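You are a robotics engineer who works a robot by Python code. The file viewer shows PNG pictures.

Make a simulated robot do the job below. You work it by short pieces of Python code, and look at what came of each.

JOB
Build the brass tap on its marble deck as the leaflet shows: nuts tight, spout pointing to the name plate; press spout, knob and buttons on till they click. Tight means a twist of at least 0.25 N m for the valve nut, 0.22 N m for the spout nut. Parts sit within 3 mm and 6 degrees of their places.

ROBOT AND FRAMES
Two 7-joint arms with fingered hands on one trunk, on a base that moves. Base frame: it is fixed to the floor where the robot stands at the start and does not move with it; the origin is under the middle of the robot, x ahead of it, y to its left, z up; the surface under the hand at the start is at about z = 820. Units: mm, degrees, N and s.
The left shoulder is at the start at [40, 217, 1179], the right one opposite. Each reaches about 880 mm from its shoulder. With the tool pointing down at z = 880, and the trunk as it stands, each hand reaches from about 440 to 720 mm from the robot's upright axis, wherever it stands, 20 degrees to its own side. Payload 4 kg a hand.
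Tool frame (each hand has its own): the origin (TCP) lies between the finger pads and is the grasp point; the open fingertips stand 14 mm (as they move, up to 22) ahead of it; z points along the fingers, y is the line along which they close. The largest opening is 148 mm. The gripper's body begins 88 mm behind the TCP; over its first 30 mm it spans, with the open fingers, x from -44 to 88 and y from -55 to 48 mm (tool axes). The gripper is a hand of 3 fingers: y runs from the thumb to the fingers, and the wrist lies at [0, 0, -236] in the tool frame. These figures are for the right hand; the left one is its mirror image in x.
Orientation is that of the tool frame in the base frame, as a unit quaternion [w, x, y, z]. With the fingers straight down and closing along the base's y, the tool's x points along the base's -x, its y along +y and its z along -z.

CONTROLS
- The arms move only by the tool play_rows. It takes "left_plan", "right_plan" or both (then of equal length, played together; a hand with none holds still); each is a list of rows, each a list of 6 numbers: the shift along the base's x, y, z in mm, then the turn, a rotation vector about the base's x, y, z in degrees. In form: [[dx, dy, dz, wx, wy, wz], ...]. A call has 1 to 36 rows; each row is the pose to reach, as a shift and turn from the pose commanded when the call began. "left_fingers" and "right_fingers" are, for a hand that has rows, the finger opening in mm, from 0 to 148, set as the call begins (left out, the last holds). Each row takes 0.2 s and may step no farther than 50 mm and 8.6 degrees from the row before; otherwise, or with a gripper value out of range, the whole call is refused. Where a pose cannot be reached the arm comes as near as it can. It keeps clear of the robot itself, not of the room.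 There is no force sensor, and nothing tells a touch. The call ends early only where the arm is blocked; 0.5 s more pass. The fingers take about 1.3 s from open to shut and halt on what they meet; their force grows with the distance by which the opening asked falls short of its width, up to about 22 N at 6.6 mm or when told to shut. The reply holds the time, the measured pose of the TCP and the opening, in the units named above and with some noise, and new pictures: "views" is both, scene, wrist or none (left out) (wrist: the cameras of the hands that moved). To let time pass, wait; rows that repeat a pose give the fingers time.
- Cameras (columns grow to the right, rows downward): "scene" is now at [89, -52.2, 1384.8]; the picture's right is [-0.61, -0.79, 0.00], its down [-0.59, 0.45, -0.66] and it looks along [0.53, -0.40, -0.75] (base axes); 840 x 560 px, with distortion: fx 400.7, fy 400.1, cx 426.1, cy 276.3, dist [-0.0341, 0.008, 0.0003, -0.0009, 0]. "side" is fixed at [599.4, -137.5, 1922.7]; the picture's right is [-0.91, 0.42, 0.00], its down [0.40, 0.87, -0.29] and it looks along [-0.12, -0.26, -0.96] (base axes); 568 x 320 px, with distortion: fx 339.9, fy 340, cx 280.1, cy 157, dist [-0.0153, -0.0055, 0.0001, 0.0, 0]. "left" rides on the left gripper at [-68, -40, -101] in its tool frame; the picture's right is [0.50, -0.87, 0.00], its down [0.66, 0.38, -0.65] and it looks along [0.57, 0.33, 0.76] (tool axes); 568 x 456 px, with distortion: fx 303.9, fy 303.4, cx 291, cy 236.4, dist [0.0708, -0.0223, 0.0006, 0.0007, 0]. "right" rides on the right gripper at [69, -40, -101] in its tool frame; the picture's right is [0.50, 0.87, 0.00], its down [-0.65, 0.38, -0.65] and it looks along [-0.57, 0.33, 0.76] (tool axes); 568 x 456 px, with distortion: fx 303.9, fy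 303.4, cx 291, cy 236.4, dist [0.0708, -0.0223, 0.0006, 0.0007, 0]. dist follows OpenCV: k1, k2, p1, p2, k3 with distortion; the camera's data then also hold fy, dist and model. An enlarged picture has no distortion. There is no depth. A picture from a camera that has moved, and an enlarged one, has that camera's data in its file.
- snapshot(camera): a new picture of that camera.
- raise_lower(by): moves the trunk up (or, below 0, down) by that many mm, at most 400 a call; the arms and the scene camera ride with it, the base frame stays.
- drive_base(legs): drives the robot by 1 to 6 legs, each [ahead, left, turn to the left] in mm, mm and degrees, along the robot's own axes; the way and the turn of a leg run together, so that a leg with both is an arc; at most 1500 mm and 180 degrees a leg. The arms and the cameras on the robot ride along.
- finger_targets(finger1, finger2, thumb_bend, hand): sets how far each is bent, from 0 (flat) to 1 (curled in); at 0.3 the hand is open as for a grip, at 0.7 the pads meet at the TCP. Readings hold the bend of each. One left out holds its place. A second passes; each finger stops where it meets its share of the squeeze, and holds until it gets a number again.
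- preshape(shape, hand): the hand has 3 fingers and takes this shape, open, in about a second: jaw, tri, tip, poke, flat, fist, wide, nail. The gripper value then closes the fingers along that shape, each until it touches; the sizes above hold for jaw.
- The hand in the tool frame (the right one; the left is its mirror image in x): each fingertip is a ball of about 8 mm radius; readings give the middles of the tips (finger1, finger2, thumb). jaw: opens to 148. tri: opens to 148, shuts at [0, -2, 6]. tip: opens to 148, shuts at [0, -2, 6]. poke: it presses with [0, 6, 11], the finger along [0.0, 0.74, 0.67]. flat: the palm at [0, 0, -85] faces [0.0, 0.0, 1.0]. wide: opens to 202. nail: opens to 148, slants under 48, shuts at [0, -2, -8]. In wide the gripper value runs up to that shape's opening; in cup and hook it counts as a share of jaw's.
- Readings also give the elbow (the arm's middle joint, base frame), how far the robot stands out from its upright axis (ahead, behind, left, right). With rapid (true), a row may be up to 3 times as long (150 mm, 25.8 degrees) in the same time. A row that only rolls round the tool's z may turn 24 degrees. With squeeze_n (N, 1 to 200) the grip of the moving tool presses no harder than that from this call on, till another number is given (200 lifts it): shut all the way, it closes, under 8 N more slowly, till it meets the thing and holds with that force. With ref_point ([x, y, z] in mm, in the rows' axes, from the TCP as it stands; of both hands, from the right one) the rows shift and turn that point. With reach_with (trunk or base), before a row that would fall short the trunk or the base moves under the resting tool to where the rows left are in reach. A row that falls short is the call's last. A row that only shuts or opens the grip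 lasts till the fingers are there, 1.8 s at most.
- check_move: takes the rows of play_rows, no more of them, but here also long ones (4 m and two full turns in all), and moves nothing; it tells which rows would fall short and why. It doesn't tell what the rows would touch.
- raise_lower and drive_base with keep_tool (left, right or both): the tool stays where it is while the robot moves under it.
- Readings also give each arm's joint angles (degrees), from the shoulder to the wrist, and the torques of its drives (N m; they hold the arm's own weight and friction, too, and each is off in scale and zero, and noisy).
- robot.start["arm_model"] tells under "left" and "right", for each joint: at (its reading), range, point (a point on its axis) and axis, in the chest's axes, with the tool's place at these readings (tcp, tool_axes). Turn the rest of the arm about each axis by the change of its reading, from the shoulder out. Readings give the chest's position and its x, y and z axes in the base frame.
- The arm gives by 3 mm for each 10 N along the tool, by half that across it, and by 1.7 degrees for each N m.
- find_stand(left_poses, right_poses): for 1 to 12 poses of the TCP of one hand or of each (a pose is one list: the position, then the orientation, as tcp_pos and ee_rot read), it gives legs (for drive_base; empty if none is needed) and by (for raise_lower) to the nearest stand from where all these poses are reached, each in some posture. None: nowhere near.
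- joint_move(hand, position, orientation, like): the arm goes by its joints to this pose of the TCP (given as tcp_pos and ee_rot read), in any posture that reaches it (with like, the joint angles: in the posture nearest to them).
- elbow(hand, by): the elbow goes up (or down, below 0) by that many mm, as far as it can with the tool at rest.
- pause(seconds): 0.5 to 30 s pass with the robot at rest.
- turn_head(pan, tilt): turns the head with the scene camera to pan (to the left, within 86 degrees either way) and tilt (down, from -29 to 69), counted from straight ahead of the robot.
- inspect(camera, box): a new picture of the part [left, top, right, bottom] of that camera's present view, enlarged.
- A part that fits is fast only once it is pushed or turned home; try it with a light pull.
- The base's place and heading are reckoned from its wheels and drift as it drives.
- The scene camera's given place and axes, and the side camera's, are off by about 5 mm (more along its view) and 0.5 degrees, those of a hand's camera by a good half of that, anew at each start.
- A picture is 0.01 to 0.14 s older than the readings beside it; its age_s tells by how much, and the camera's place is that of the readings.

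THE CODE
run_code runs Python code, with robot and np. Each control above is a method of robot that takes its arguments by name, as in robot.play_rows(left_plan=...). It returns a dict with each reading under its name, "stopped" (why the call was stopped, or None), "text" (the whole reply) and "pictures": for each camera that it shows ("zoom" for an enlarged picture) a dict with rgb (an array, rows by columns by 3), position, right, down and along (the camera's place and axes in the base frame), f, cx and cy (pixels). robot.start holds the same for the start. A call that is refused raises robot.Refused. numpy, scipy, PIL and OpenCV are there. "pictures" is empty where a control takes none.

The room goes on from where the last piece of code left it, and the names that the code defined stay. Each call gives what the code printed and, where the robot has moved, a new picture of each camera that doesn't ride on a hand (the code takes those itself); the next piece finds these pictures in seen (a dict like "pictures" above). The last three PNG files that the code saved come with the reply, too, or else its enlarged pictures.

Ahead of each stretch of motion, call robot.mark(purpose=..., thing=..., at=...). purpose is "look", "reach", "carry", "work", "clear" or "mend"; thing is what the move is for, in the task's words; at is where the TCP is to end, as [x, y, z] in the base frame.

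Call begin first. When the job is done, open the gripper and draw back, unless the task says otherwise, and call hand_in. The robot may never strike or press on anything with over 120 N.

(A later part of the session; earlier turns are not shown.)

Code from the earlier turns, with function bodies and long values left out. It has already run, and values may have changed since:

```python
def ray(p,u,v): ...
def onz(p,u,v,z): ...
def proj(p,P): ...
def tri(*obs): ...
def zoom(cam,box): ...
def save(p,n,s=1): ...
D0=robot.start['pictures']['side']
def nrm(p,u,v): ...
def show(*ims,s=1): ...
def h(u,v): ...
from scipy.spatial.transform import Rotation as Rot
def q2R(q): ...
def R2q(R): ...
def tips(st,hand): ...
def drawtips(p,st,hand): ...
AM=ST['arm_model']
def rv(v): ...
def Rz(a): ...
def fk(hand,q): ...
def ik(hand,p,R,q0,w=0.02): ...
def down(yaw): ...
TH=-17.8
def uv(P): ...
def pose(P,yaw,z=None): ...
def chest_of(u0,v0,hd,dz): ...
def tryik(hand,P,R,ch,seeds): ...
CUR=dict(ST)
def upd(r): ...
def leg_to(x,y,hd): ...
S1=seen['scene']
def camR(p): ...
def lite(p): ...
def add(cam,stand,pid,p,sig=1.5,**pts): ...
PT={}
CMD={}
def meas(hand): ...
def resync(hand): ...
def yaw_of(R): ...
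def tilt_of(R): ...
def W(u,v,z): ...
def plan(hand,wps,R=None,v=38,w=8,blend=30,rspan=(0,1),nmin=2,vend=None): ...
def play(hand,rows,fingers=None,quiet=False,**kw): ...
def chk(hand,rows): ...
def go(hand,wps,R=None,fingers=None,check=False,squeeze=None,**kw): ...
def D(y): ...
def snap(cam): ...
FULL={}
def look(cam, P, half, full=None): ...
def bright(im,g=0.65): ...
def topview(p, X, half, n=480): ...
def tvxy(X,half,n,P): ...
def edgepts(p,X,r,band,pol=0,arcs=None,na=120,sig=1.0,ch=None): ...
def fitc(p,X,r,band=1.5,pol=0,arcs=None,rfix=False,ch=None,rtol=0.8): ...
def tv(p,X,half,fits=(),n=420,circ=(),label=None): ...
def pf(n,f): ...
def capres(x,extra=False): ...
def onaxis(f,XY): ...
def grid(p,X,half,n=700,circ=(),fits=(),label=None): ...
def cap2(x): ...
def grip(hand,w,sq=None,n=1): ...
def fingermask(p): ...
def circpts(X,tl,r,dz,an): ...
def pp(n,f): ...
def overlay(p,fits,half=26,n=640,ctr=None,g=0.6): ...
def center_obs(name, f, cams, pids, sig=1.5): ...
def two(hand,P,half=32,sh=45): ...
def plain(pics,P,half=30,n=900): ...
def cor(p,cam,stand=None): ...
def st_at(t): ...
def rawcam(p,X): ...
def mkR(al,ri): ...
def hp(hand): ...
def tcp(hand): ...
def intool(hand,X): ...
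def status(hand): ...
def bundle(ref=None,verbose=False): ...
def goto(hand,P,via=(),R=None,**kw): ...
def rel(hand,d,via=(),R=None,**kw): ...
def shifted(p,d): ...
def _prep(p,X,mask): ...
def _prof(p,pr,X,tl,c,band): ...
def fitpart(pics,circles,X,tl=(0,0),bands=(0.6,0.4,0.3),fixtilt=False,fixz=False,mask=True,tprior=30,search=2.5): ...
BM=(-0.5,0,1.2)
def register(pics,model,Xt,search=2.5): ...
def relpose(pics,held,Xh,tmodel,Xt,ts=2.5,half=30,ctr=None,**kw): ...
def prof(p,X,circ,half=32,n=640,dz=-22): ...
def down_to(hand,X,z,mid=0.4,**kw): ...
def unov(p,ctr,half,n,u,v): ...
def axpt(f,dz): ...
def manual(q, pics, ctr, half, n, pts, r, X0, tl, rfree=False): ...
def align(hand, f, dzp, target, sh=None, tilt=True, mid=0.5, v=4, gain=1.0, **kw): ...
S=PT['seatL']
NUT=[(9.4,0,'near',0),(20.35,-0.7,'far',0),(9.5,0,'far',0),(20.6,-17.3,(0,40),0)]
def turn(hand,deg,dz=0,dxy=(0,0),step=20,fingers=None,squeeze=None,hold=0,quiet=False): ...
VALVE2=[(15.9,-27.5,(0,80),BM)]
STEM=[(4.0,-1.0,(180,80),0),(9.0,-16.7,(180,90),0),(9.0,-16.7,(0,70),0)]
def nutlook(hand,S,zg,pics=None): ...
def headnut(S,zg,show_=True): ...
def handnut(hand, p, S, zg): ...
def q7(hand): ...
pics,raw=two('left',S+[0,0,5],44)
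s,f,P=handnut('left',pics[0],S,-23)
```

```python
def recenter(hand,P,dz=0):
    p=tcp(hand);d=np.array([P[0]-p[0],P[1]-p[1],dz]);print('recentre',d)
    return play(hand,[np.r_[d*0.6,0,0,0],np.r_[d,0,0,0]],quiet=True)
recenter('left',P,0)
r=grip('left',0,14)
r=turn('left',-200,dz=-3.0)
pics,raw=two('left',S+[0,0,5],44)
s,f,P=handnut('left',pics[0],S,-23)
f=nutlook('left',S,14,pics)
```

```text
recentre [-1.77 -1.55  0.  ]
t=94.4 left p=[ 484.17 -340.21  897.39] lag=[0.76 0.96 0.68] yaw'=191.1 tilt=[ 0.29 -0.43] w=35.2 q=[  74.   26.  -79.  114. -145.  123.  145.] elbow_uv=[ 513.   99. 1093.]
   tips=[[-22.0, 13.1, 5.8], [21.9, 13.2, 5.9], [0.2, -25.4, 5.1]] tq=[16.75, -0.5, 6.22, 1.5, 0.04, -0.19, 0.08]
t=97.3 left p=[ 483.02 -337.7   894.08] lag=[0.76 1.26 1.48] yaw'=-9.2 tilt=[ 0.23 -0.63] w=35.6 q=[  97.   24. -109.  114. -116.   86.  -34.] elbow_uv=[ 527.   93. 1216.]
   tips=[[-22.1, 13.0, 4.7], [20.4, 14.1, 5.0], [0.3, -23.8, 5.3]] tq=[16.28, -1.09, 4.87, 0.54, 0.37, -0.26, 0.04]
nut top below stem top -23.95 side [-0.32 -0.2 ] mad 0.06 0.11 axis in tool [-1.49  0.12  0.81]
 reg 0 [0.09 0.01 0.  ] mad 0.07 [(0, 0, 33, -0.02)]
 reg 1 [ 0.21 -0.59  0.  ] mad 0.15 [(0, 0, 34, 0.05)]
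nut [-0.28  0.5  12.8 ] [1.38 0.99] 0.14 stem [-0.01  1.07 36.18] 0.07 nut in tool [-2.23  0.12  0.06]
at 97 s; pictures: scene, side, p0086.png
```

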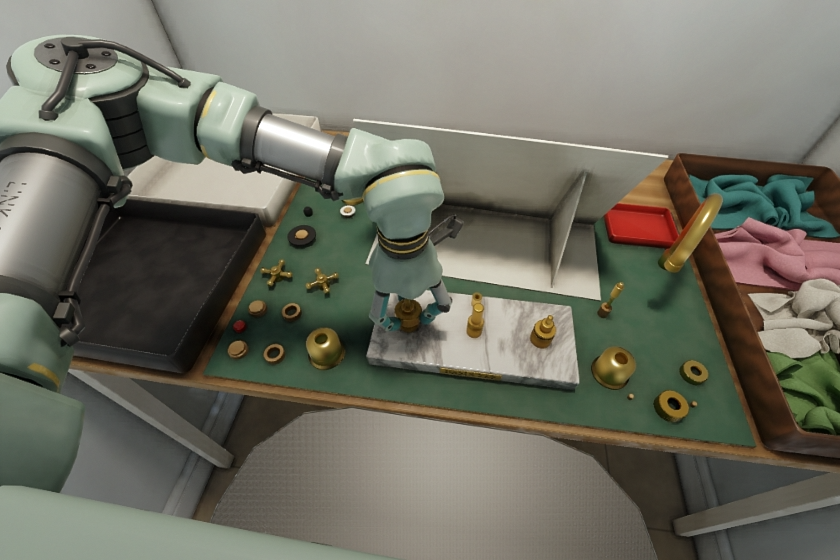

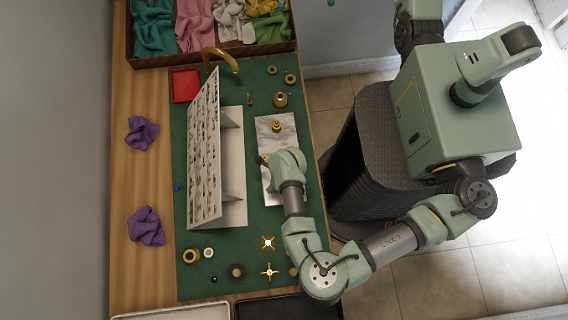

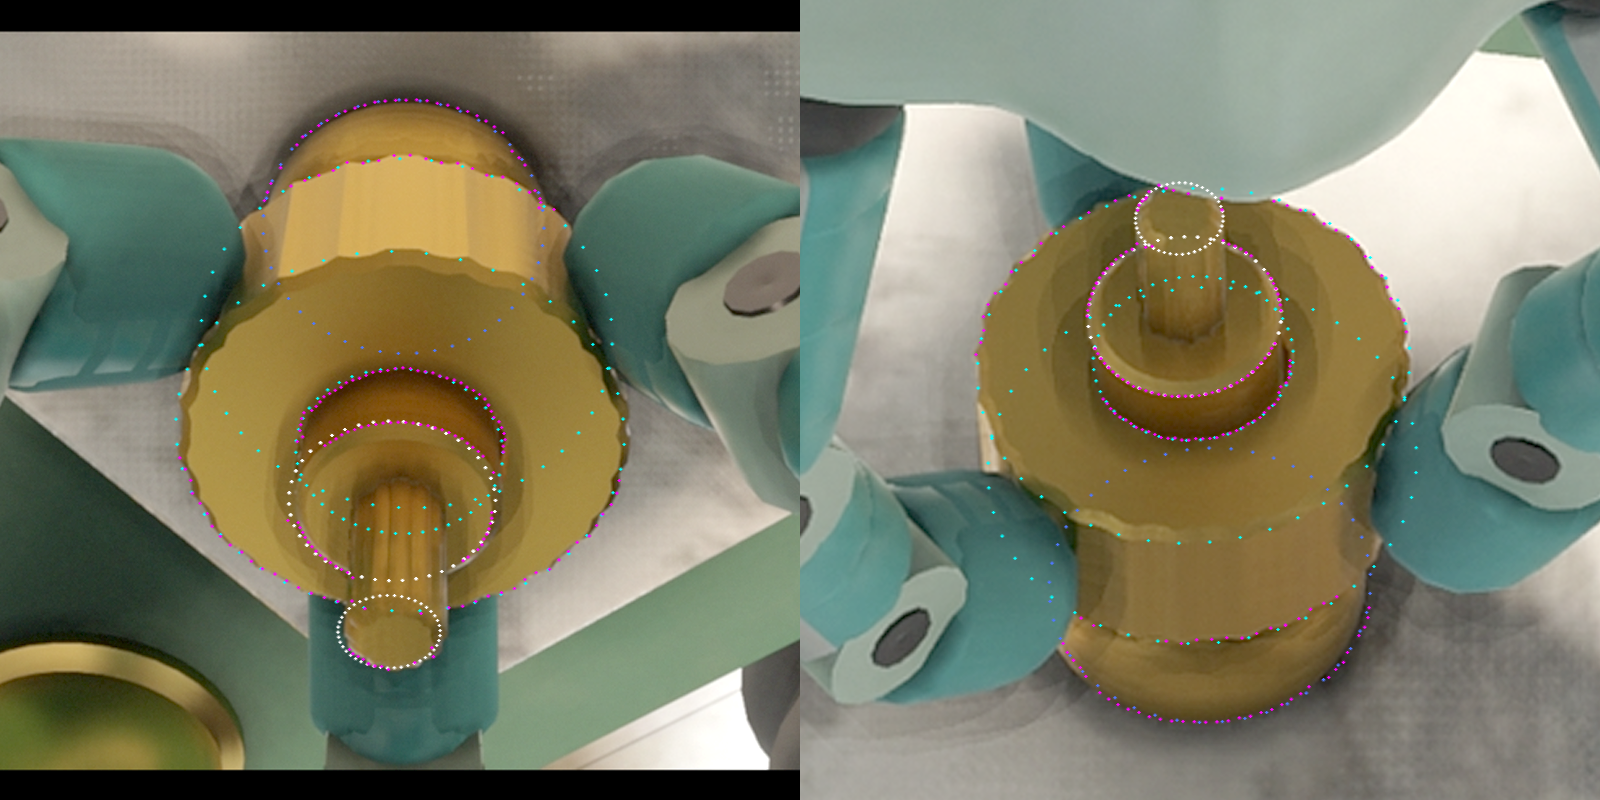

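```python
def nutstate(hand,S,zg,n=600,img=True):
    a=look(hand,S+[0,0,5],44);p=cor(a,hand);s,f,P=handnut(hand,p,S,zg)
    if img: show(overlay(p,[f,s],ctr=S+[0,0,5],half=38,n=n))
    return P,P[2]-s['X'][2]
r=turn('left',-135,dz=-1.1)
P,zn=nutstate('left',S,-25,img=False)
r=play('left',[[0,0,0.5,0,0,0],[0,0,1.0,0,0,0]],fingers=50,quiet=True)
r=turn('left',345,step=23.5)
P,zn=nutstate('left',S,zn,img=False)
recenter('left',P,0)
r=grip('left',0,14)
r=turn('left',-220,dz=-2.2)
P,zn=nutstate('left',S,zn-1.6)
```

```text
t=99.3 left p=[ 484.17 -339.22  893.95] lag=[-0.04  1.86  2.18] yaw'=-144.1 tilt=[ 0.2  -0.55] w=36.0 q=[ 107.   20. -122.  114. -105.   69. -164.] elbow_uv=[ 524.   68. 1267.]
   tips=[[-22.3, 13.5, 5.4], [21.9, 12.8, 6.1], [-0.2, -24.7, 4.6]] tq=[16.55, -1.3, 5.21, 0.56, 0.07, -0.68, 0.02]
nut top below stem top -24.17 side [-0.07 -0.29] mad 0.11 0.18 axis in tool [-0.55  0.46  0.89]
t=104.4 left p=[ 482.92 -340.16  892.69] lag=[-0.14  2.06  1.78] yaw'=-158.7 tilt=[ 0.17 -0.43] w=50.4 q=[  72.   25.  -77.  114. -147.  125.  154.] elbow_uv=[ 510.   99. 1086.]
   tips=[[-28.2, 17.2, 5.5], [27.8, 16.2, 6.2], [-0.5, -33.0, 5.6]] tq=[16.59, 0.51, 6.65, 2.05, -0.09, -0.32, 0.08]
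nut top below stem top -24.05 side [-0.14 -0.26] mad 0.08 0.15 axis in tool [-0.61 -0.51 -0.5 ]
recentre [-0.64  0.47  0.  ]
t=107.1 left p=[ 484.62 -340.45  893.65] lag=[0.39 1.49 1.38] yaw'=-159.0 tilt=[ 0.28 -0.61] w=35.1 q=[  72.   26.  -77.  114. -147.  125.  154.] elbow_uv=[ 510.   99. 1086.]
   tips=[[-21.3, 11.7, 6.0], [22.3, 12.7, 6.0], [0.0, -25.3, 5.6]] tq=[18.52, -0.51, 7.05, 2.73, 0.5, 0.28, 0.13]
t=110.1 left p=[ 484.53 -338.1   892.01] lag=[2.09 0.99 1.98] yaw'=-19.1 tilt=[ 0.3 -0.8] w=34.7 q=[  98.   24. -110.  114. -115.   84.  -43.] elbow_uv=[ 527.   92. 1219.]
   tips=[[-21.8, 11.8, 6.1], [21.3, 13.2, 6.3], [0.0, -25.3, 5.6]] tq=[18.43, -1.21, 6.47, 1.26, 0.5, -0.21, 0.01]
nut top below stem top -25.65 side [-0.34 -0.14] mad 0.08 0.09 axis in tool [-0.78 -0.23  0.43]
at 110 s; pictures: scene, side, p0087.png
```

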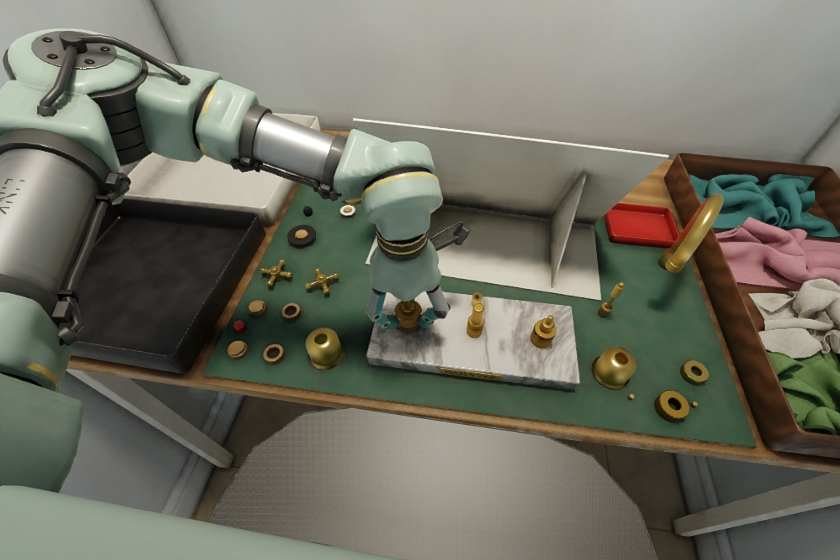

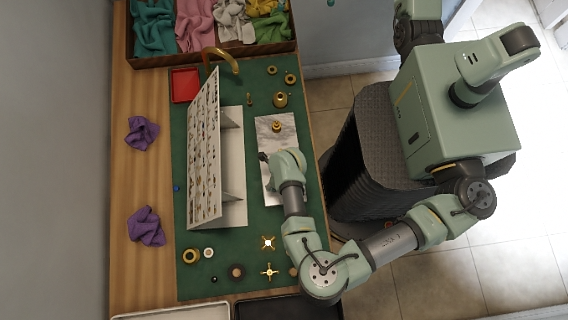

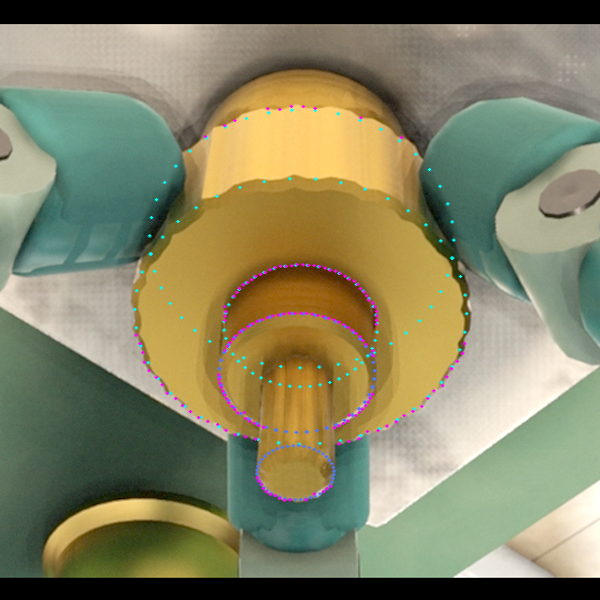

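```python
r=turn('left',-124,dz=-0.6)
P,zn=nutstate('left',S,zn,img=False)
r=play('left',[[0,0,0.3,0,0,0],[0,0,0.6,0,0,0]],fingers=50,quiet=True)
r=turn('left',345,step=23.5)
P,zn=nutstate('left',S,zn,img=False)
recenter('left',P,0)
r=grip('left',0,10)
r=turn('left',-220,dz=-1.4)
P,zn=nutstate('left',S,zn-1.6)
```

```text
t=112.1 left p=[ 483.69 -338.79  891.5 ] lag=[0.69 0.69 1.68] yaw'=-142.9 tilt=[ 0.31 -0.59] w=34.6 q=[ 107.   20. -123.  114. -105.   69. -162.] elbow_uv=[ 524.   68. 1268.]
   tips=[[-22.5, 12.9, 5.6], [22.5, 13.7, 6.4], [0.0, -24.5, 5.1]] tq=[17.54, -0.77, 5.42, 0.2, 0.03, -0.31, 0.0]
nut top below stem top -25.62 side [-0.08 -0.36] mad 0.13 0.11 axis in tool [ 0.07  0.12 -0.13]
t=117.3 left p=[ 484.31 -339.83  891.56] lag=[0.29 1.79 2.18] yaw'=-157.7 tilt=[ 0.38 -0.61] w=50.7 q=[  73.   26.  -78.  114. -146.  124.  156.] elbow_uv=[ 513.  101. 1086.]
   tips=[[-29.1, 16.0, 6.2], [28.5, 17.1, 5.7], [0.2, -33.3, 6.3]] tq=[16.65, 0.51, 6.68, 1.5, 0.06, -0.31, 0.02]
nut top below stem top -25.51 side [-0.13 -0.26] mad 0.08 0.13 axis in tool [-0.29 -0.68 -0.18]
recentre [-0.34  0.66  0.  ]
t=119.4 left p=[ 483.69 -339.17  892.36] lag=[ 1.03  1.53 -1.22] yaw'=-158.1 tilt=[ 0.26 -0.68] w=37.2 q=[  73.   26.  -78.  115. -146.  124.  155.] elbow_uv=[ 511.  103. 1085.]
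   tips=[[-21.3, 13.3, 6.2], [23.9, 13.4, 5.6], [0.2, -24.4, 5.1]] tq=[17.07, 1.13, 6.36, 1.54, 0.15, 0.11, 0.02]
t=122.6 left p=[ 483.68 -338.88  890.89] lag=[1.23 0.33 2.38] yaw'=-18.4 tilt=[ 0.59 -1.09] w=36.4 q=[  98.   24. -111.  115. -116.   83.  -42.] elbow_uv=[ 522.   92. 1218.]
   tips=[[-21.6, 11.7, 5.5], [22.1, 14.2, 5.3], [-0.1, -24.5, 6.2]] tq=[15.78, -0.21, 5.6, 2.27, 1.01, 0.31, -0.01]
nut top below stem top -27.12 side [-0.32 -0.13] mad 0.08 0.12 axis in tool [-0.39 -0.12  0.78]
at 123 s; pictures: scene, side, p0088.png
```

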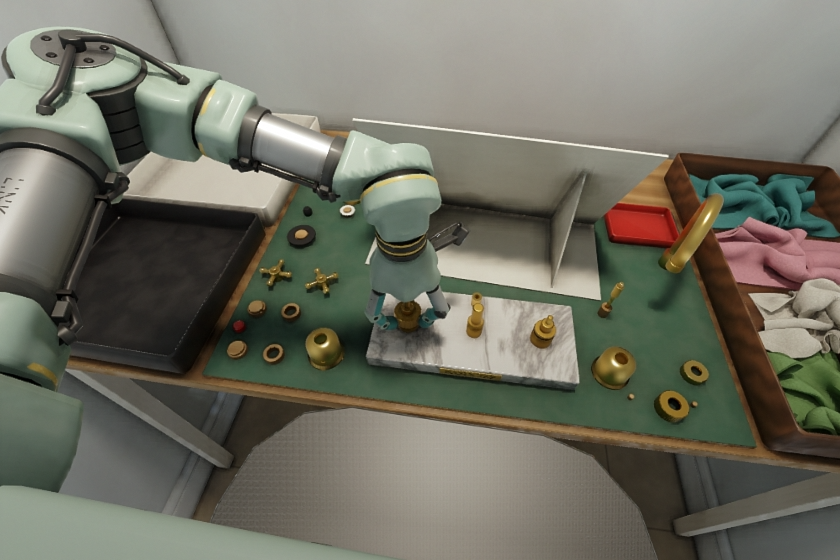

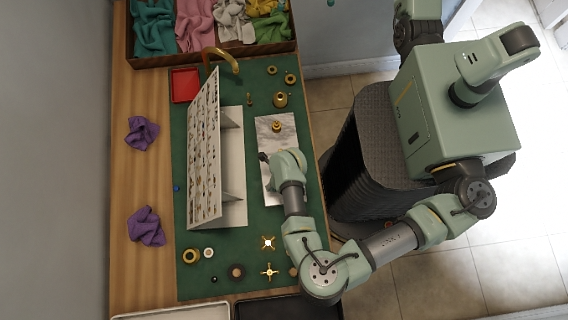

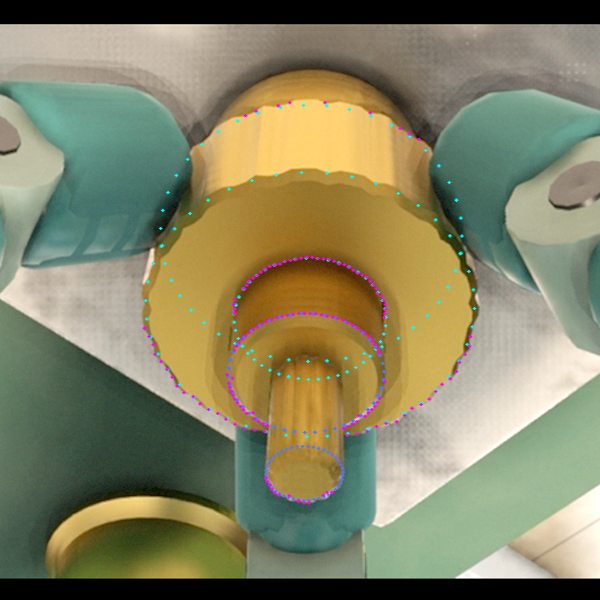

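```python
r=turn('left',-124,dz=-0.4,dxy=(0.9,-0.6))
P,zn=nutstate('left',S,zn,img=False)
if CUR['left_joint torques'][6]>-0.15:
    r=play('left',[[0,0,0.2,0,0,0],[0,0,0.4,0,0,0]],fingers=50,quiet=True)
    r=turn('left',345,step=23.5)
    r=grip('left',0,10)
    for k in range(3):
        r=turn('left',-100 if k==0 else -60,dz=-0.35)
        P,zn=nutstate('left',S,zn,img=False)
        if abs(CUR['left_joint torques'][6]-0.03)>0.18: break
P,zn=nutstate('left',S,zn)
```

```text
t=124.8 left p=[ 483.44 -338.98  891.44] lag=[ 0.23 -0.07  3.08] yaw'=-141.9 tilt=[ 0.29 -0.91] w=35.4 q=[ 107.   20. -123.  114. -105.   68. -161.] elbow_uv=[ 524.   66. 1267.]
   tips=[[-20.2, 13.3, 5.9], [22.6, 14.2, 4.9], [-0.2, -25.6, 4.7]] tq=[17.73, -0.1, 5.51, -1.49, -0.41, -0.05, 0.09]
nut top below stem top -27.13 side [-0.09 -0.42] mad 0.08 0.15 axis in tool [0.69 0.54 1.34]
t=129.9 left p=[ 484.11 -339.06  892.1 ] lag=[0.43 2.13 2.78] yaw'=-156.7 tilt=[ 0.2  -0.56] w=49.5 q=[  73.   26.  -78.  114. -146.  124.  157.] elbow_uv=[ 510.  100. 1085.]
   tips=[[-28.1, 17.1, 5.9], [27.9, 16.8, 6.1], [0.0, -33.4, 6.4]] tq=[17.55, -0.27, 6.11, 1.42, -0.03, -0.13, 0.08]
t=131.1 left p=[ 482.53 -340.45  891.23] lag=[0.03 2.03 2.38] yaw'=-157.0 tilt=[ 0.19 -0.47] w=37.0 q=[  73.   26.  -78.  114. -146.  123.  157.] elbow_uv=[ 510.  100. 1085.]
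   tips=[[-21.9, 11.8, 5.8], [23.5, 13.1, 5.9], [0.2, -25.2, 4.6]] tq=[17.17, -0.08, 6.33, 2.15, 0.11, 0.01, 0.1]
t=132.9 left p=[ 482.35 -337.76  889.8 ] lag=[0.63 2.23 2.23] yaw'=102.9 tilt=[ 0.48 -0.59] w=37.0 q=[  86.   26.  -95.  114. -129.  102.   70.] elbow_uv=[ 522.  106. 1153.]
   tips=[[-21.4, 11.9, 5.1], [23.0, 11.5, 6.2], [0.1, -26.1, 5.9]] tq=[17.69, -0.83, 6.98, 1.76, 0.15, -0.19, 0.06]
nut top below stem top -27.15 side [ 0.12 -0.08] mad 0.08 0.13 axis in tool [-0.57 -1.24 -0.28]
t=134.3 left p=[ 483.99 -337.91  890.22] lag=[1.13 1.73 2.38] yaw'=42.9 tilt=[ 0.36 -0.66] w=36.5 q=[  92.   25. -104.  114. -121.   92.   15.] elbow_uv=[ 523.  102. 1192.]
   tips=[[-23.0, 11.7, 6.0], [22.1, 11.9, 6.3], [0.5, -26.1, 5.2]] tq=[17.5, -1.04, 6.13, 1.43, 0.77, 0.13, -0.03]
nut top below stem top -27.77 side [-0.04 -0.5 ] mad 0.12 0.16 axis in tool [-0.52 -0.95  0.76]
t=135.6 left p=[ 484.41 -337.6   889.57] lag=[0.43 0.73 1.53] yaw'=-16.8 tilt=[ 0.74 -0.79] w=36.7 q=[  98.   24. -111.  114. -116.   83.  -40.] elbow_uv=[ 529.   91. 1221.]
   tips=[[-19.7, 14.1, 6.1], [23.2, 9.5, 4.8], [-0.8, -24.0, 4.9]] tq=[17.17, -0.27, 5.53, 1.46, 0.34, 0.04, -0.24]
nut top below stem top -28.36 side [-0.33 -0.15] mad 0.09 0.12 axis in tool [-0.88 -0.1   0.7 ]
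nut top below stem top -28.38 side [-0.31 -0.14] mad 0.08 0.09 axis in tool [-0.88 -0.1   0.72]
at 136 s; pictures: scene, side, p0089.png
```

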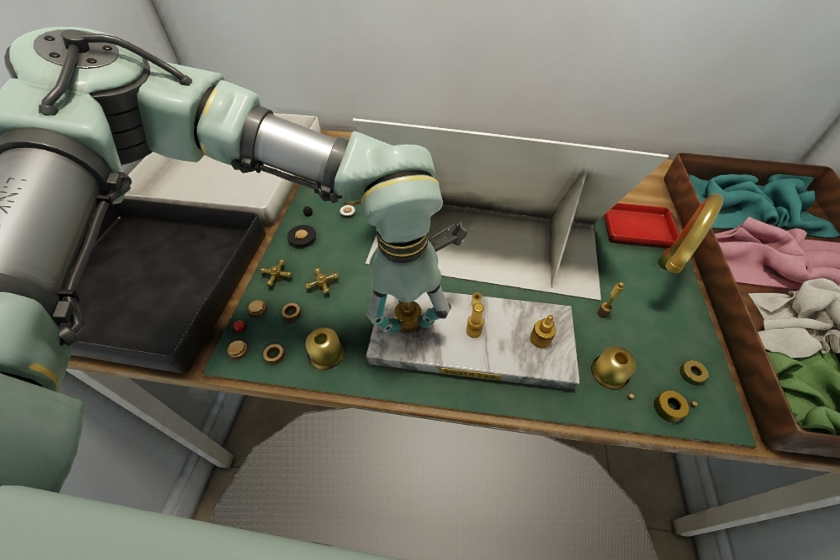

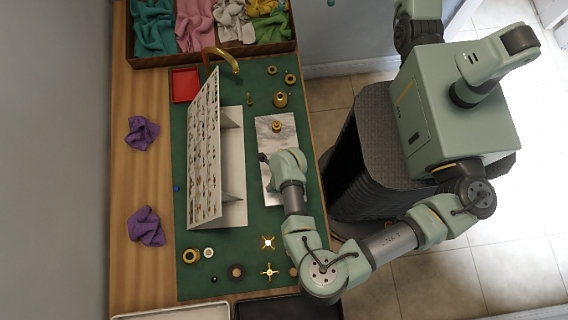

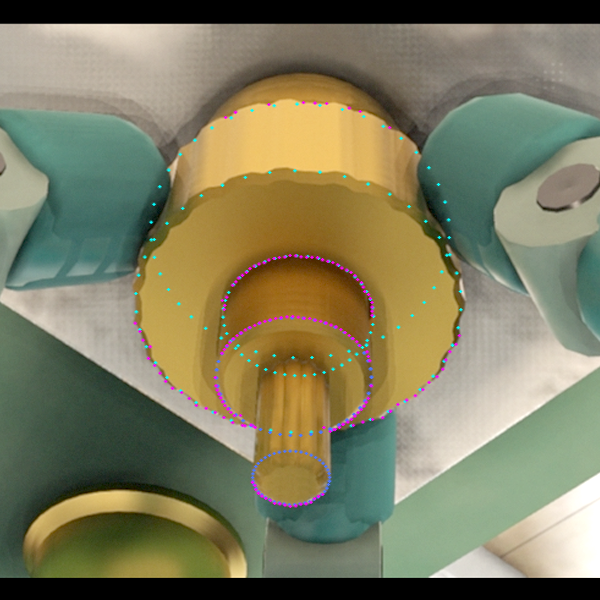

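```python
def flutes(hand,S,dz):
    # phase of the nut's flutes in the table frame, from the far outline of its top
    p=cor(look(hand,S+[0,0,5],30),hand);f=fitpart([p],NUT[:2],S+[0,0,dz],search=2.5,fixtilt=True,fixz=True,bands=(0.6,0.5))
    az=np.degrees(np.arctan2(*(p['position']-f['X'])[1::-1]))-TH
    an,rs,dirs,g=edgepts(p,f['X']+[0,0,-0.7],20.35,0.7,0,[(az+115,az+245)],na=720,sig=0.8);rr=rs[g.argmax(1)];rr=rr-np.median(rr)
    return {n:(round(float(abs((rr*np.exp(-1j*n*np.radians(an))).mean())),3),round(float(-np.degrees(np.angle((rr*np.exp(-1j*n*np.radians(an))).mean()))/n),1)) for n in (20,22,24,26,28)}
print(flutes('left',S,7.5))
r=grip('left',0,20)
for k in range(3):
    r=turn('left',-10,step=5)
    print(flutes('left',S,7.5))
    if CUR['left_joint torques'][6]<-0.45: break
P,zn=nutstate('left',S,zn)
```

```text
{20: (0.066, 1.2), 22: (0.026, -5.5), 24: (0.051, 2.3), 26: (0.014, 3.6), 28: (0.056, 2.4)}
t=136.0 left p=[ 483.98 -337.38  890.56] lag=[0.23 1.23 1.43] yaw'=-16.4 tilt=[ 0.68 -0.67] w=36.4 q=[  98.   24. -111.  114. -116.   83.  -40.] elbow_uv=[ 529.   91. 1221.]
   tips=[[-21.5, 14.2, 5.1], [22.1, 10.3, 4.4], [-0.8, -24.0, 4.9]] tq=[16.84, 0.22, 6.02, 1.15, 0.04, 0.02, -0.22]
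t=136.9 left p=[ 483.02 -337.22  889.03] lag=[0.13 1.13 1.23] yaw'=-26.2 tilt=[ 0.51 -0.73] w=36.5 q=[  99.   23. -112.  114. -114.   82.  -49.] elbow_uv=[ 528.   89. 1222.]
   tips=[[-21.5, 14.2, 5.1], [22.1, 10.3, 4.4], [-0.8, -24.0, 4.9]] tq=[17.23, -1.59, 5.72, 1.43, 0.36, -0.33, -0.43]
{20: (0.056, -8.9), 22: (0.018, 3.5), 24: (0.035, 4.8), 26: (0.03, -3.1), 28: (0.05, 5.4)}
t=137.9 left p=[ 484.79 -338.03  889.24] lag=[0.23 0.93 1.33] yaw'=-36.2 tilt=[ 0.35 -0.66] w=36.5 q=[ 100.   23. -113.  114. -113.   81.  -59.] elbow_uv=[ 526.   83. 1227.]
   tips=[[-21.5, 14.2, 5.1], [22.1, 10.3, 4.4], [-0.8, -24.0, 4.9]] tq=[17.55, -1.42, 5.72, 0.45, -0.13, -0.51, -0.56]
{20: (0.075, 1.5), 22: (0.039, -5.3), 24: (0.032, -2.0), 26: (0.03, 2.4), 28: (0.063, -3.3)}
nut top below stem top -28.50 side [-0.1  -0.01] mad 0.08 0.09 axis in tool [-1.16  0.07  0.52]
at 138 s; pictures: scene, side, p0090.png
```

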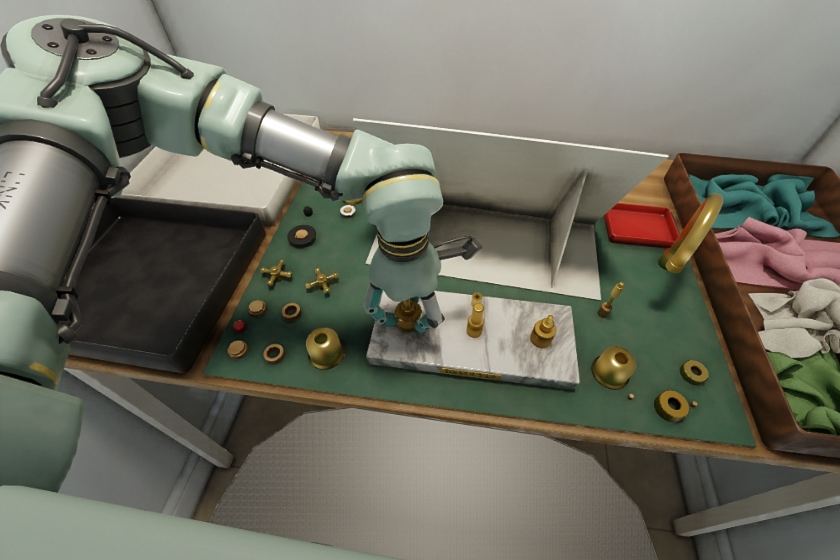

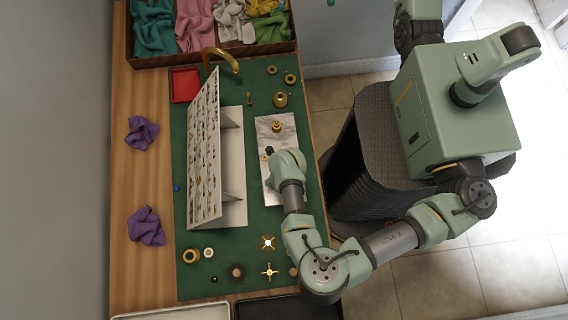

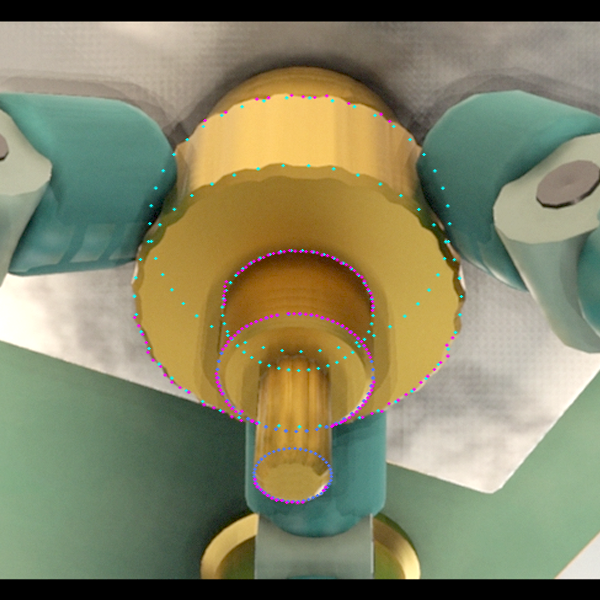

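```python
robot.mark(purpose='clear',thing='left valve nut',at=[485,-339,950])
r=play('left',[[0,0,0,0,0,1.5],[0,0,0,0,0,3]],fingers=62)
resync('right')
def planto(hand,P,via=(),R=None,**kw):
    off=CMD[hand][0]-(tcp(hand)+meas(hand)[0])/2
    return plan(hand,[np.array(x)+off for x in via]+[np.array(P)+off],R,**kw)
def yawrows(hand,rows,deg,span=(0,1)):
    # overwrite the turn of the rows by a yaw of deg (any size) plus levelling
    n=len(rows);R0_=CMD[hand][1];Rf=down(yaw_of(R0_));lev=Rot.from_matrix(Rf@R0_.T).as_rotvec()
    a,b=int(span[0]*n),int(np.ceil(span[1]*n));m=b-a;vel=np.minimum(1,np.minimum((np.arange(m)+1)/2,(m-np.arange(m))/2));t=np.r_[np.zeros(a),np.cumsum(vel)/vel.sum(),np.ones(n-b)]
    out=rows.copy()
    for i in range(n): out[i,3:]=np.degrees((Rot.from_rotvec([0,0,np.radians(deg*t[i])])*Rot.from_rotvec(lev*t[i])).as_rotvec())
    print('yaw step',np.abs(np.diff(t*deg)).max());return out
def both(rl,rr,fl=None,fr=None,check=False,**kw):
    n=max(len(rl),len(rr));pad=lambda r:np.r_[r,np.repeat(r[-1:],n-len(r),0)]
    rl,rr=pad(np.array(rl,float)),pad(np.array(rr,float));a=dict(left_plan=rl.round(3).tolist(),right_plan=rr.round(3).tolist())
    if check:
        r=robot.check_move(**a);print(n,r['text']);return r
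    if fl is not None: a['left_fingers']=float(fl)
    if fr is not None: a['right_fingers']=float(fr)
    r=upd(robot.play_rows(**a,**kw))
    for hand,rows in(('left',rl),('right',rr)):
        p0,R0_=CMD[hand];CMD[hand]=(p0+rows[-1,:3],rv(np.radians(rows[-1,3:]))@R0_)
        if r['stopped']: resync(hand)
        status(hand)
    if r['stopped']: print(r['text'])
    return r
BL=PT['bellL'];NR=PT['nutR'];p=tcp('left')
rl=planto('left',[BL[0],BL[1],903],via=[[p[0],p[1],952],[BL[0],BL[1],945]],R=D(-19),blend=30,v=25)
rr=planto('right',[NR[0],NR[1],878],via=[[NR[0],NR[1],960]],blend=60,nmin=25)
rr=yawrows('right',rr,186-(yaw_of(CMD['right'][1])-TH),(0,0.95))
both(rl,rr,check=True)
print(uv(tri((cor(S1,'scene'),762,444),(cor(D0,'side'),297,45))[0]),uv(tri((cor(S1,'scene'),680,154),(cor(D0,'side'),125,57))[0]))
```

```text
t=138.9 left p=[ 483.73 -338.56  889.61] lag=[-0.57  1.23  2.03] yaw'=-33.9 tilt=[ 0.17 -0.91] w=59.7 q=[ 100.   23. -113.  114. -113.   81.  -57.] elbow_uv=[ 528.   89. 1225.]
   tips=[[-32.0, 19.5, 6.0], [33.1, 17.8, 6.1], [0.3, -37.5, 4.6]] tq=[17.3, 0.07, 5.92, -0.35, -0.02, -0.33, 0.01]
yaw step 8.11373329082889
25 right hand would fall short: row 23, 24, 25 (row 23: joint 1, 7 at its end (1 is at the shoulder); short by 5.0 mm and 135.0 degrees; another posture of the arm reaches the last pose; with reach_with the robot looks for a place from which the rows are in reach)
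left fingertips at the last pose, as now bent (base frame): [[508.0, -211.0, 896.0], [454.0, -173.0, 896.0], [448.0, -237.0, 897.0]]
right fingertips at the last pose, as now bent (base frame): [[357.0, -742.0, 873.0], [218.0, -713.0, 873.0], [313.0, -607.0, 873.0]]
[ 452.02 -687.6   841.72] [1065.57 -701.94  880.43]
at 139 s; pictures: scene, side
```

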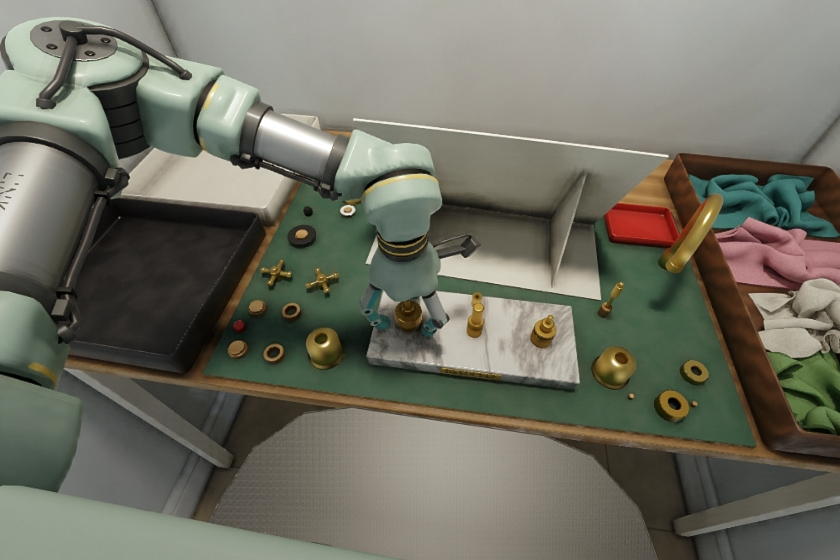

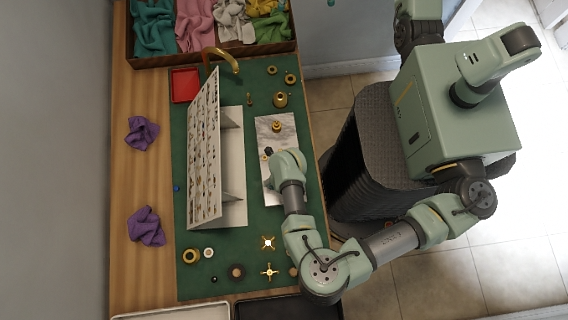

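```python
def unwrap(rows):
    rows=rows.copy()
    for i in range(1,len(rows)):
        v=rows[i,3:];n=np.linalg.norm(v)
        if n>1e-6:
            alt=v*(1-360/n)
            if np.linalg.norm(alt-rows[i-1,3:])<np.linalg.norm(v-rows[i-1,3:]): rows[i,3:]=alt
    return rows
_yr=yawrows
def yawrows(hand,rows,deg,span=(0,1)): return unwrap(_yr(hand,rows,deg,span))
rr=unwrap(rr);both(rl,rr,check=True)
def chest(): return np.array(CUR['chest position']),np.array(CUR['chest axes']).T
def track(hand,poses,q0=None,ch=None,every=1):
    o,Rc=chest() if ch is None else ch;q=np.array(CUR[hand+'_joint angles'] if q0 is None else q0,float)
    for i,(P,R) in enumerate(poses):
        q,e=ik(hand,Rc.T@(P-o),Rc.T@R,q);_,_,pts,_=fk(hand,q)
        if i%every==0 or i==len(poses)-1: print(i,uv(P).round(),q.round(),round(e,1),'elbow',uv(Rc@pts[3]+o).round())
    return q
def rows2poses(hand,rows):
    p,R=meas(hand);return [(p+r[:3],rv(np.radians(r[3:]))@R) for r in rows]
q=track('right',rows2poses('right',rr),every=4)
SR=PT['seatR']
q=track('right',[(np.array([NR[0],NR[1],878])*(1-t)+np.array([SR[0],SR[1],930])*t,D(186)) for t in np.linspace(0,1,8)],q0=q,every=2)
o,Rc=chest();rng=np.random.default_rng(0);rg=np.array(AM['right']['range']);sols=[]
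for k in range(40):
    q,e=ik('right',Rc.T@(np.array([SR[0],SR[1],895])-o),Rc.T@D(100),rng.uniform(rg[:,0],rg[:,1])*0.8,w=0.001)
    if e<0.5: sols.append(np.r_[q,uv(Rc@fk('right',q)[2][3]+o)])
print(np.array(sorted(sols,key=lambda s:s[-1])).round())
```

```text
25 every row is in reach
left fingertips at the last pose, as now bent (base frame): [[508.0, -211.0, 896.0], [454.0, -173.0, 896.0], [448.0, -237.0, 897.0]]
right fingertips at the last pose, as now bent (base frame): [[357.0, -742.0, 873.0], [218.0, -713.0, 873.0], [313.0, -607.0, 873.0]]
0 [ 444. -679. 1124.] [  6. 114.   9. 118. -97. 111.  79.] 0.0 elbow [ 189. -790. 1338.]
4 [ 456. -652. 1086.] [ -3. 114.  14. 123. -96. 102.  58.] 0.0 elbow [ 214. -791. 1333.]
8 [ 467. -624. 1045.] [-15. 116.  19. 128. -96.  92.  36.] 0.0 elbow [ 246. -786. 1334.]
12 [ 479. -596. 1005.] [-27. 119.  23. 130. -97.  81.  15.] 0.0 elbow [ 287. -774. 1336.]
16 [ 490. -571.  962.] [ -38.  124.   25.  131. -100.   71.   -6.] 0.0 elbow [ 330. -757. 1332.]
20 [ 493. -564.  912.] [ -47.  127.   24.  131. -105.   61.  -30.] 0.0 elbow [ 363. -745. 1317.]
24 [ 493. -564.  878.] [ -52.  129.   22.  130. -109.   55.  -44.] 0.0 elbow [ 384. -738. 1304.]
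0 [ 493. -565.  878.] [ -53.  129.   22.  130. -109.   55.  -45.] 0.0 elbow [ 384. -738. 1304.]
2 [ 514. -511.  893.] [ -56.  138.   30.  128. -105.   56.  -39.] 0.0 elbow [ 423. -698. 1316.]
4 [ 535. -458.  908.] [ -59.  144.   39.  125. -102.   60.  -36.] 0.0 elbow [ 453. -662. 1316.]
6 [ 556. -404.  923.] [ -63.  144.   51.  123. -101.   67.  -38.] 23.3 elbow [ 461. -658. 1304.]
7 [ 566. -378.  930.] [ -63.  144.   53.  122. -100.   68.  -38.] 41.5 elbow [ 461. -658. 1305.]
[[  62.   30.  -62.  116.  131. -145.  -56.  474. -624. 1037.]
 [  69.   33.  -72.  116. -149.  129.   22.  482. -638. 1076.]
 [  70.   33.  -73.  116. -149.  128.   22.  482. -639. 1078.]
 [  70.   33.  -73.  116.  123. -128.  -66.  482. -639. 1079.]
 [  73.   34.  -77.  116. -144.  123.   27.  485. -642. 1093.]
 [  74.   34.  -79.  116. -142.  121.   28.  486. -643. 1100.]
 [  77.   35.  -83.  116. -138.  116.   31.  488. -645. 1114.]
 [  79.   35.  -86.  116. -135.  113.   33.  490. -646. 1125.]
 [  84.   35.  -92.  116. -130.  106.   38.  493. -647. 1148.]
 [ 112.   25. -131.  116. -101.   64.   54.  501. -598. 1290.]]
at 139 s; pictures: scene, side
```

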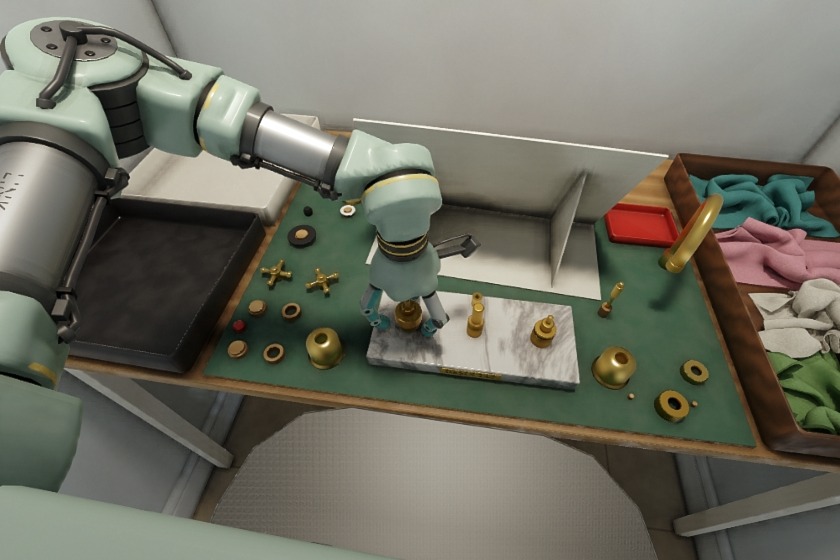

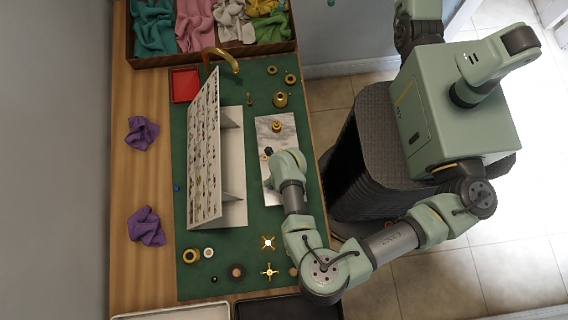

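```python
Ph=np.array([NR[0],NR[1],965.]);qa=np.array(CUR['right_joint angles'])
qb,e=ik('right',Rc.T@(Ph-o),Rc.T@D(186),np.array([92,68,-100,131,-127,100,-20.]));print(qb.round(),e)
for t in np.linspace(0,1,11):
    p_,R_,pts,_=fk('right',qa+(qb-qa)*t);print(round(t,1),uv(Rc@p_+o).round(),'tool z',uv(Rc@R_[:,2]).round(2),'wrist',uv(Rc@pts[5]+o).round(),'elbow',uv(Rc@pts[3]+o).round())
q=track('right',[(Ph*(1-t)+np.array([NR[0],NR[1],848])*t,D(186)) for t in np.linspace(0,1,3)]+[(np.array([SR[0],SR[1],930]),D(186)),(np.array([SR[0],SR[1],895]),D(186))],q0=qb)
```

```text
[ 104.   69. -102.  131. -119.  106.  -69.] 0.007791593229247204
0.0 [ 442. -679. 1130.] tool z [ 0.  0. -1.] wrist [ 441. -679. 1366.] elbow [ 186. -789. 1340.]
0.1 [ 431. -692. 1104.] tool z [ 0.01  0.05 -1.  ] wrist [ 428. -704. 1339.] elbow [ 168. -803. 1309.]
0.2 [ 426. -694. 1074.] tool z [ 0.02  0.11 -0.99] wrist [ 422. -719. 1309.] elbow [ 161. -813. 1276.]
0.3 [ 427. -686. 1045.] tool z [ 0.02  0.16 -0.99] wrist [ 423. -723. 1278.] elbow [ 164. -820. 1244.]
0.4 [ 433. -670. 1020.] tool z [ 0.01  0.2  -0.98] wrist [ 431. -717. 1251.] elbow [ 175. -825. 1215.]
0.5 [ 443. -649.  998.] tool z [-0.    0.22 -0.98] wrist [ 443. -701. 1228.] elbow [ 195. -826. 1192.]
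0.6 [ 454. -626.  982.] tool z [-0.01  0.23 -0.97] wrist [ 457. -679. 1212.] elbow [ 221. -824. 1177.]
0.7 [ 465. -603.  971.] tool z [-0.02  0.21 -0.98] wrist [ 470. -651. 1202.] elbow [ 249. -819. 1172.]
0.8 [ 475. -583.  965.] tool z [-0.03  0.16 -0.99] wrist [ 482. -621. 1197.] elbow [ 279. -812. 1175.]
0.9 [ 485. -570.  963.] tool z [-0.02  0.09 -1.  ] wrist [ 489. -592. 1198.] elbow [ 307. -803. 1189.]
1.0 [ 493. -565.  965.] tool z [ 0. -0. -1.] wrist [ 493. -565. 1201.] elbow [ 331. -792. 1211.]
0 [ 493. -565.  965.] [ 104.   69. -102.  131. -119.  106.  -69.] 0.0 elbow [ 331. -792. 1211.]
1 [ 493. -565.  906.] [  95.   69. -105.  130. -125.   97.  -64.] 0.0 elbow [ 336. -791. 1187.]
2 [ 493. -565.  848.] [  87.   67. -107.  128. -130.   89.  -60.] 0.0 elbow [ 343. -787. 1163.]
3 [ 566. -378.  930.] [  94.   35.  -98.  117. -121.  101.  -46.] 0.0 elbow [ 494. -646. 1197.]
4 [ 566. -378.  895.] [  90.   34.  -99.  116. -124.   98.  -44.] 0.0 elbow [ 496. -644. 1174.]
at 139 s; pictures: none, as the robot has not moved
```

```python
robot.mark(purpose='reach',thing='left bell cover',at=[float(BL[0]),float(BL[1]),903])
r=play('left',rl)
robot.mark(purpose='reach',thing='right valve nut',at=[float(NR[0]),float(NR[1]),848])
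r=upd(robot.joint_move(hand='right',position=Ph.round(1).tolist(),orientation=R2q(D(186)),like=[float(x) for x in qb.round()]));resync('right');status('right')
r=goto('right',[NR[0],NR[1],880],fingers=56,v=25)
pics,raw=two('right',NR,38)
NUTP=[(9.4,0,'all',1),(20.25,-0.6,(180,90),(-1.3,0.5,0.3))]
g=fitpart(pics[:1],NUTP,NR+[0,0,0.5],fixz=True,fixtilt=True,search=5);pp('nut',g);print(intool('right',g['X']))
g2=fitpart(pics[1:],NUTP,NR+[0,0,0.5],fixz=True,fixtilt=True,search=3);pp('head',g2)
show(np.hstack([overlay(pics[0],[g],half=38,n=700),overlay(pics[1],[g2],half=38,n=700)]));show(FULL['right'],s=2)
```

```text
t=142.2 left p=[ 469.9  -205.25  902.43] lag=[-1.32  1.31  0.09] yaw'=-19.0 tilt=[ 0.11 -0.16] w=61.2 q=[ 103.   45. -116.  132. -119.   84.  -47.] elbow_uv=[ 459.  207. 1229.]
   tips=[[-33.7, 19.5, 6.3], [34.0, 18.5, 5.3], [0.1, -39.0, 5.7]] tq=[13.97, -1.1, 5.4, 0.38, -0.12, -0.32, 0.09]
t=146.7 right p=[ 299.04 -686.82  964.91] lag=[0. 0. 0.] yaw'=185.9 tilt=[ 0.2  -0.01] w=147.9 q=[ 101.   69.  -98.  132. -121.  108.  -69.] elbow_uv=[ 331. -789. 1207.]
   tips=[[71.2, 41.2, 5.7], [-71.6, 41.6, 6.3], [-0.5, -81.7, 6.1]] tq=[15.64, -1.9, 5.22, -0.43, 0.02, 0.02, 0.0]
t=148.2 right p=[ 297.67 -686.58  881.06] lag=[0.73 0.01 1.51] yaw'=185.9 tilt=[ 0.18 -0.05] w=71.6 q=[  89.   69. -102.  131. -128.   96.  -63.] elbow_uv=[ 334. -793. 1173.]
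   tips=[[34.1, 18.8, 6.3], [-33.9, 19.1, 6.5], [0.4, -49.0, 6.4]] tq=[14.83, 0.01, 5.08, 0.28, -0.02, -0.08, -0.06]
nut X [ 294.33 -688.87  844.7 ] uv [ 490.82 -565.92] tilt [0. 0.] mad 0.068 [(0, 0, 87, -0.03), (0, 1, 44, -0.08)]
[-2.91  2.92 36.35]
head X [ 296.71 -688.61  844.7 ] uv [ 493.01 -564.94] tilt [0. 0.] mad 0.117 [(0, 0, 80, -0.07), (0, 1, 40, -0.23)]
at 148 s; pictures: scene, side, p0091.png, p0092.png
```

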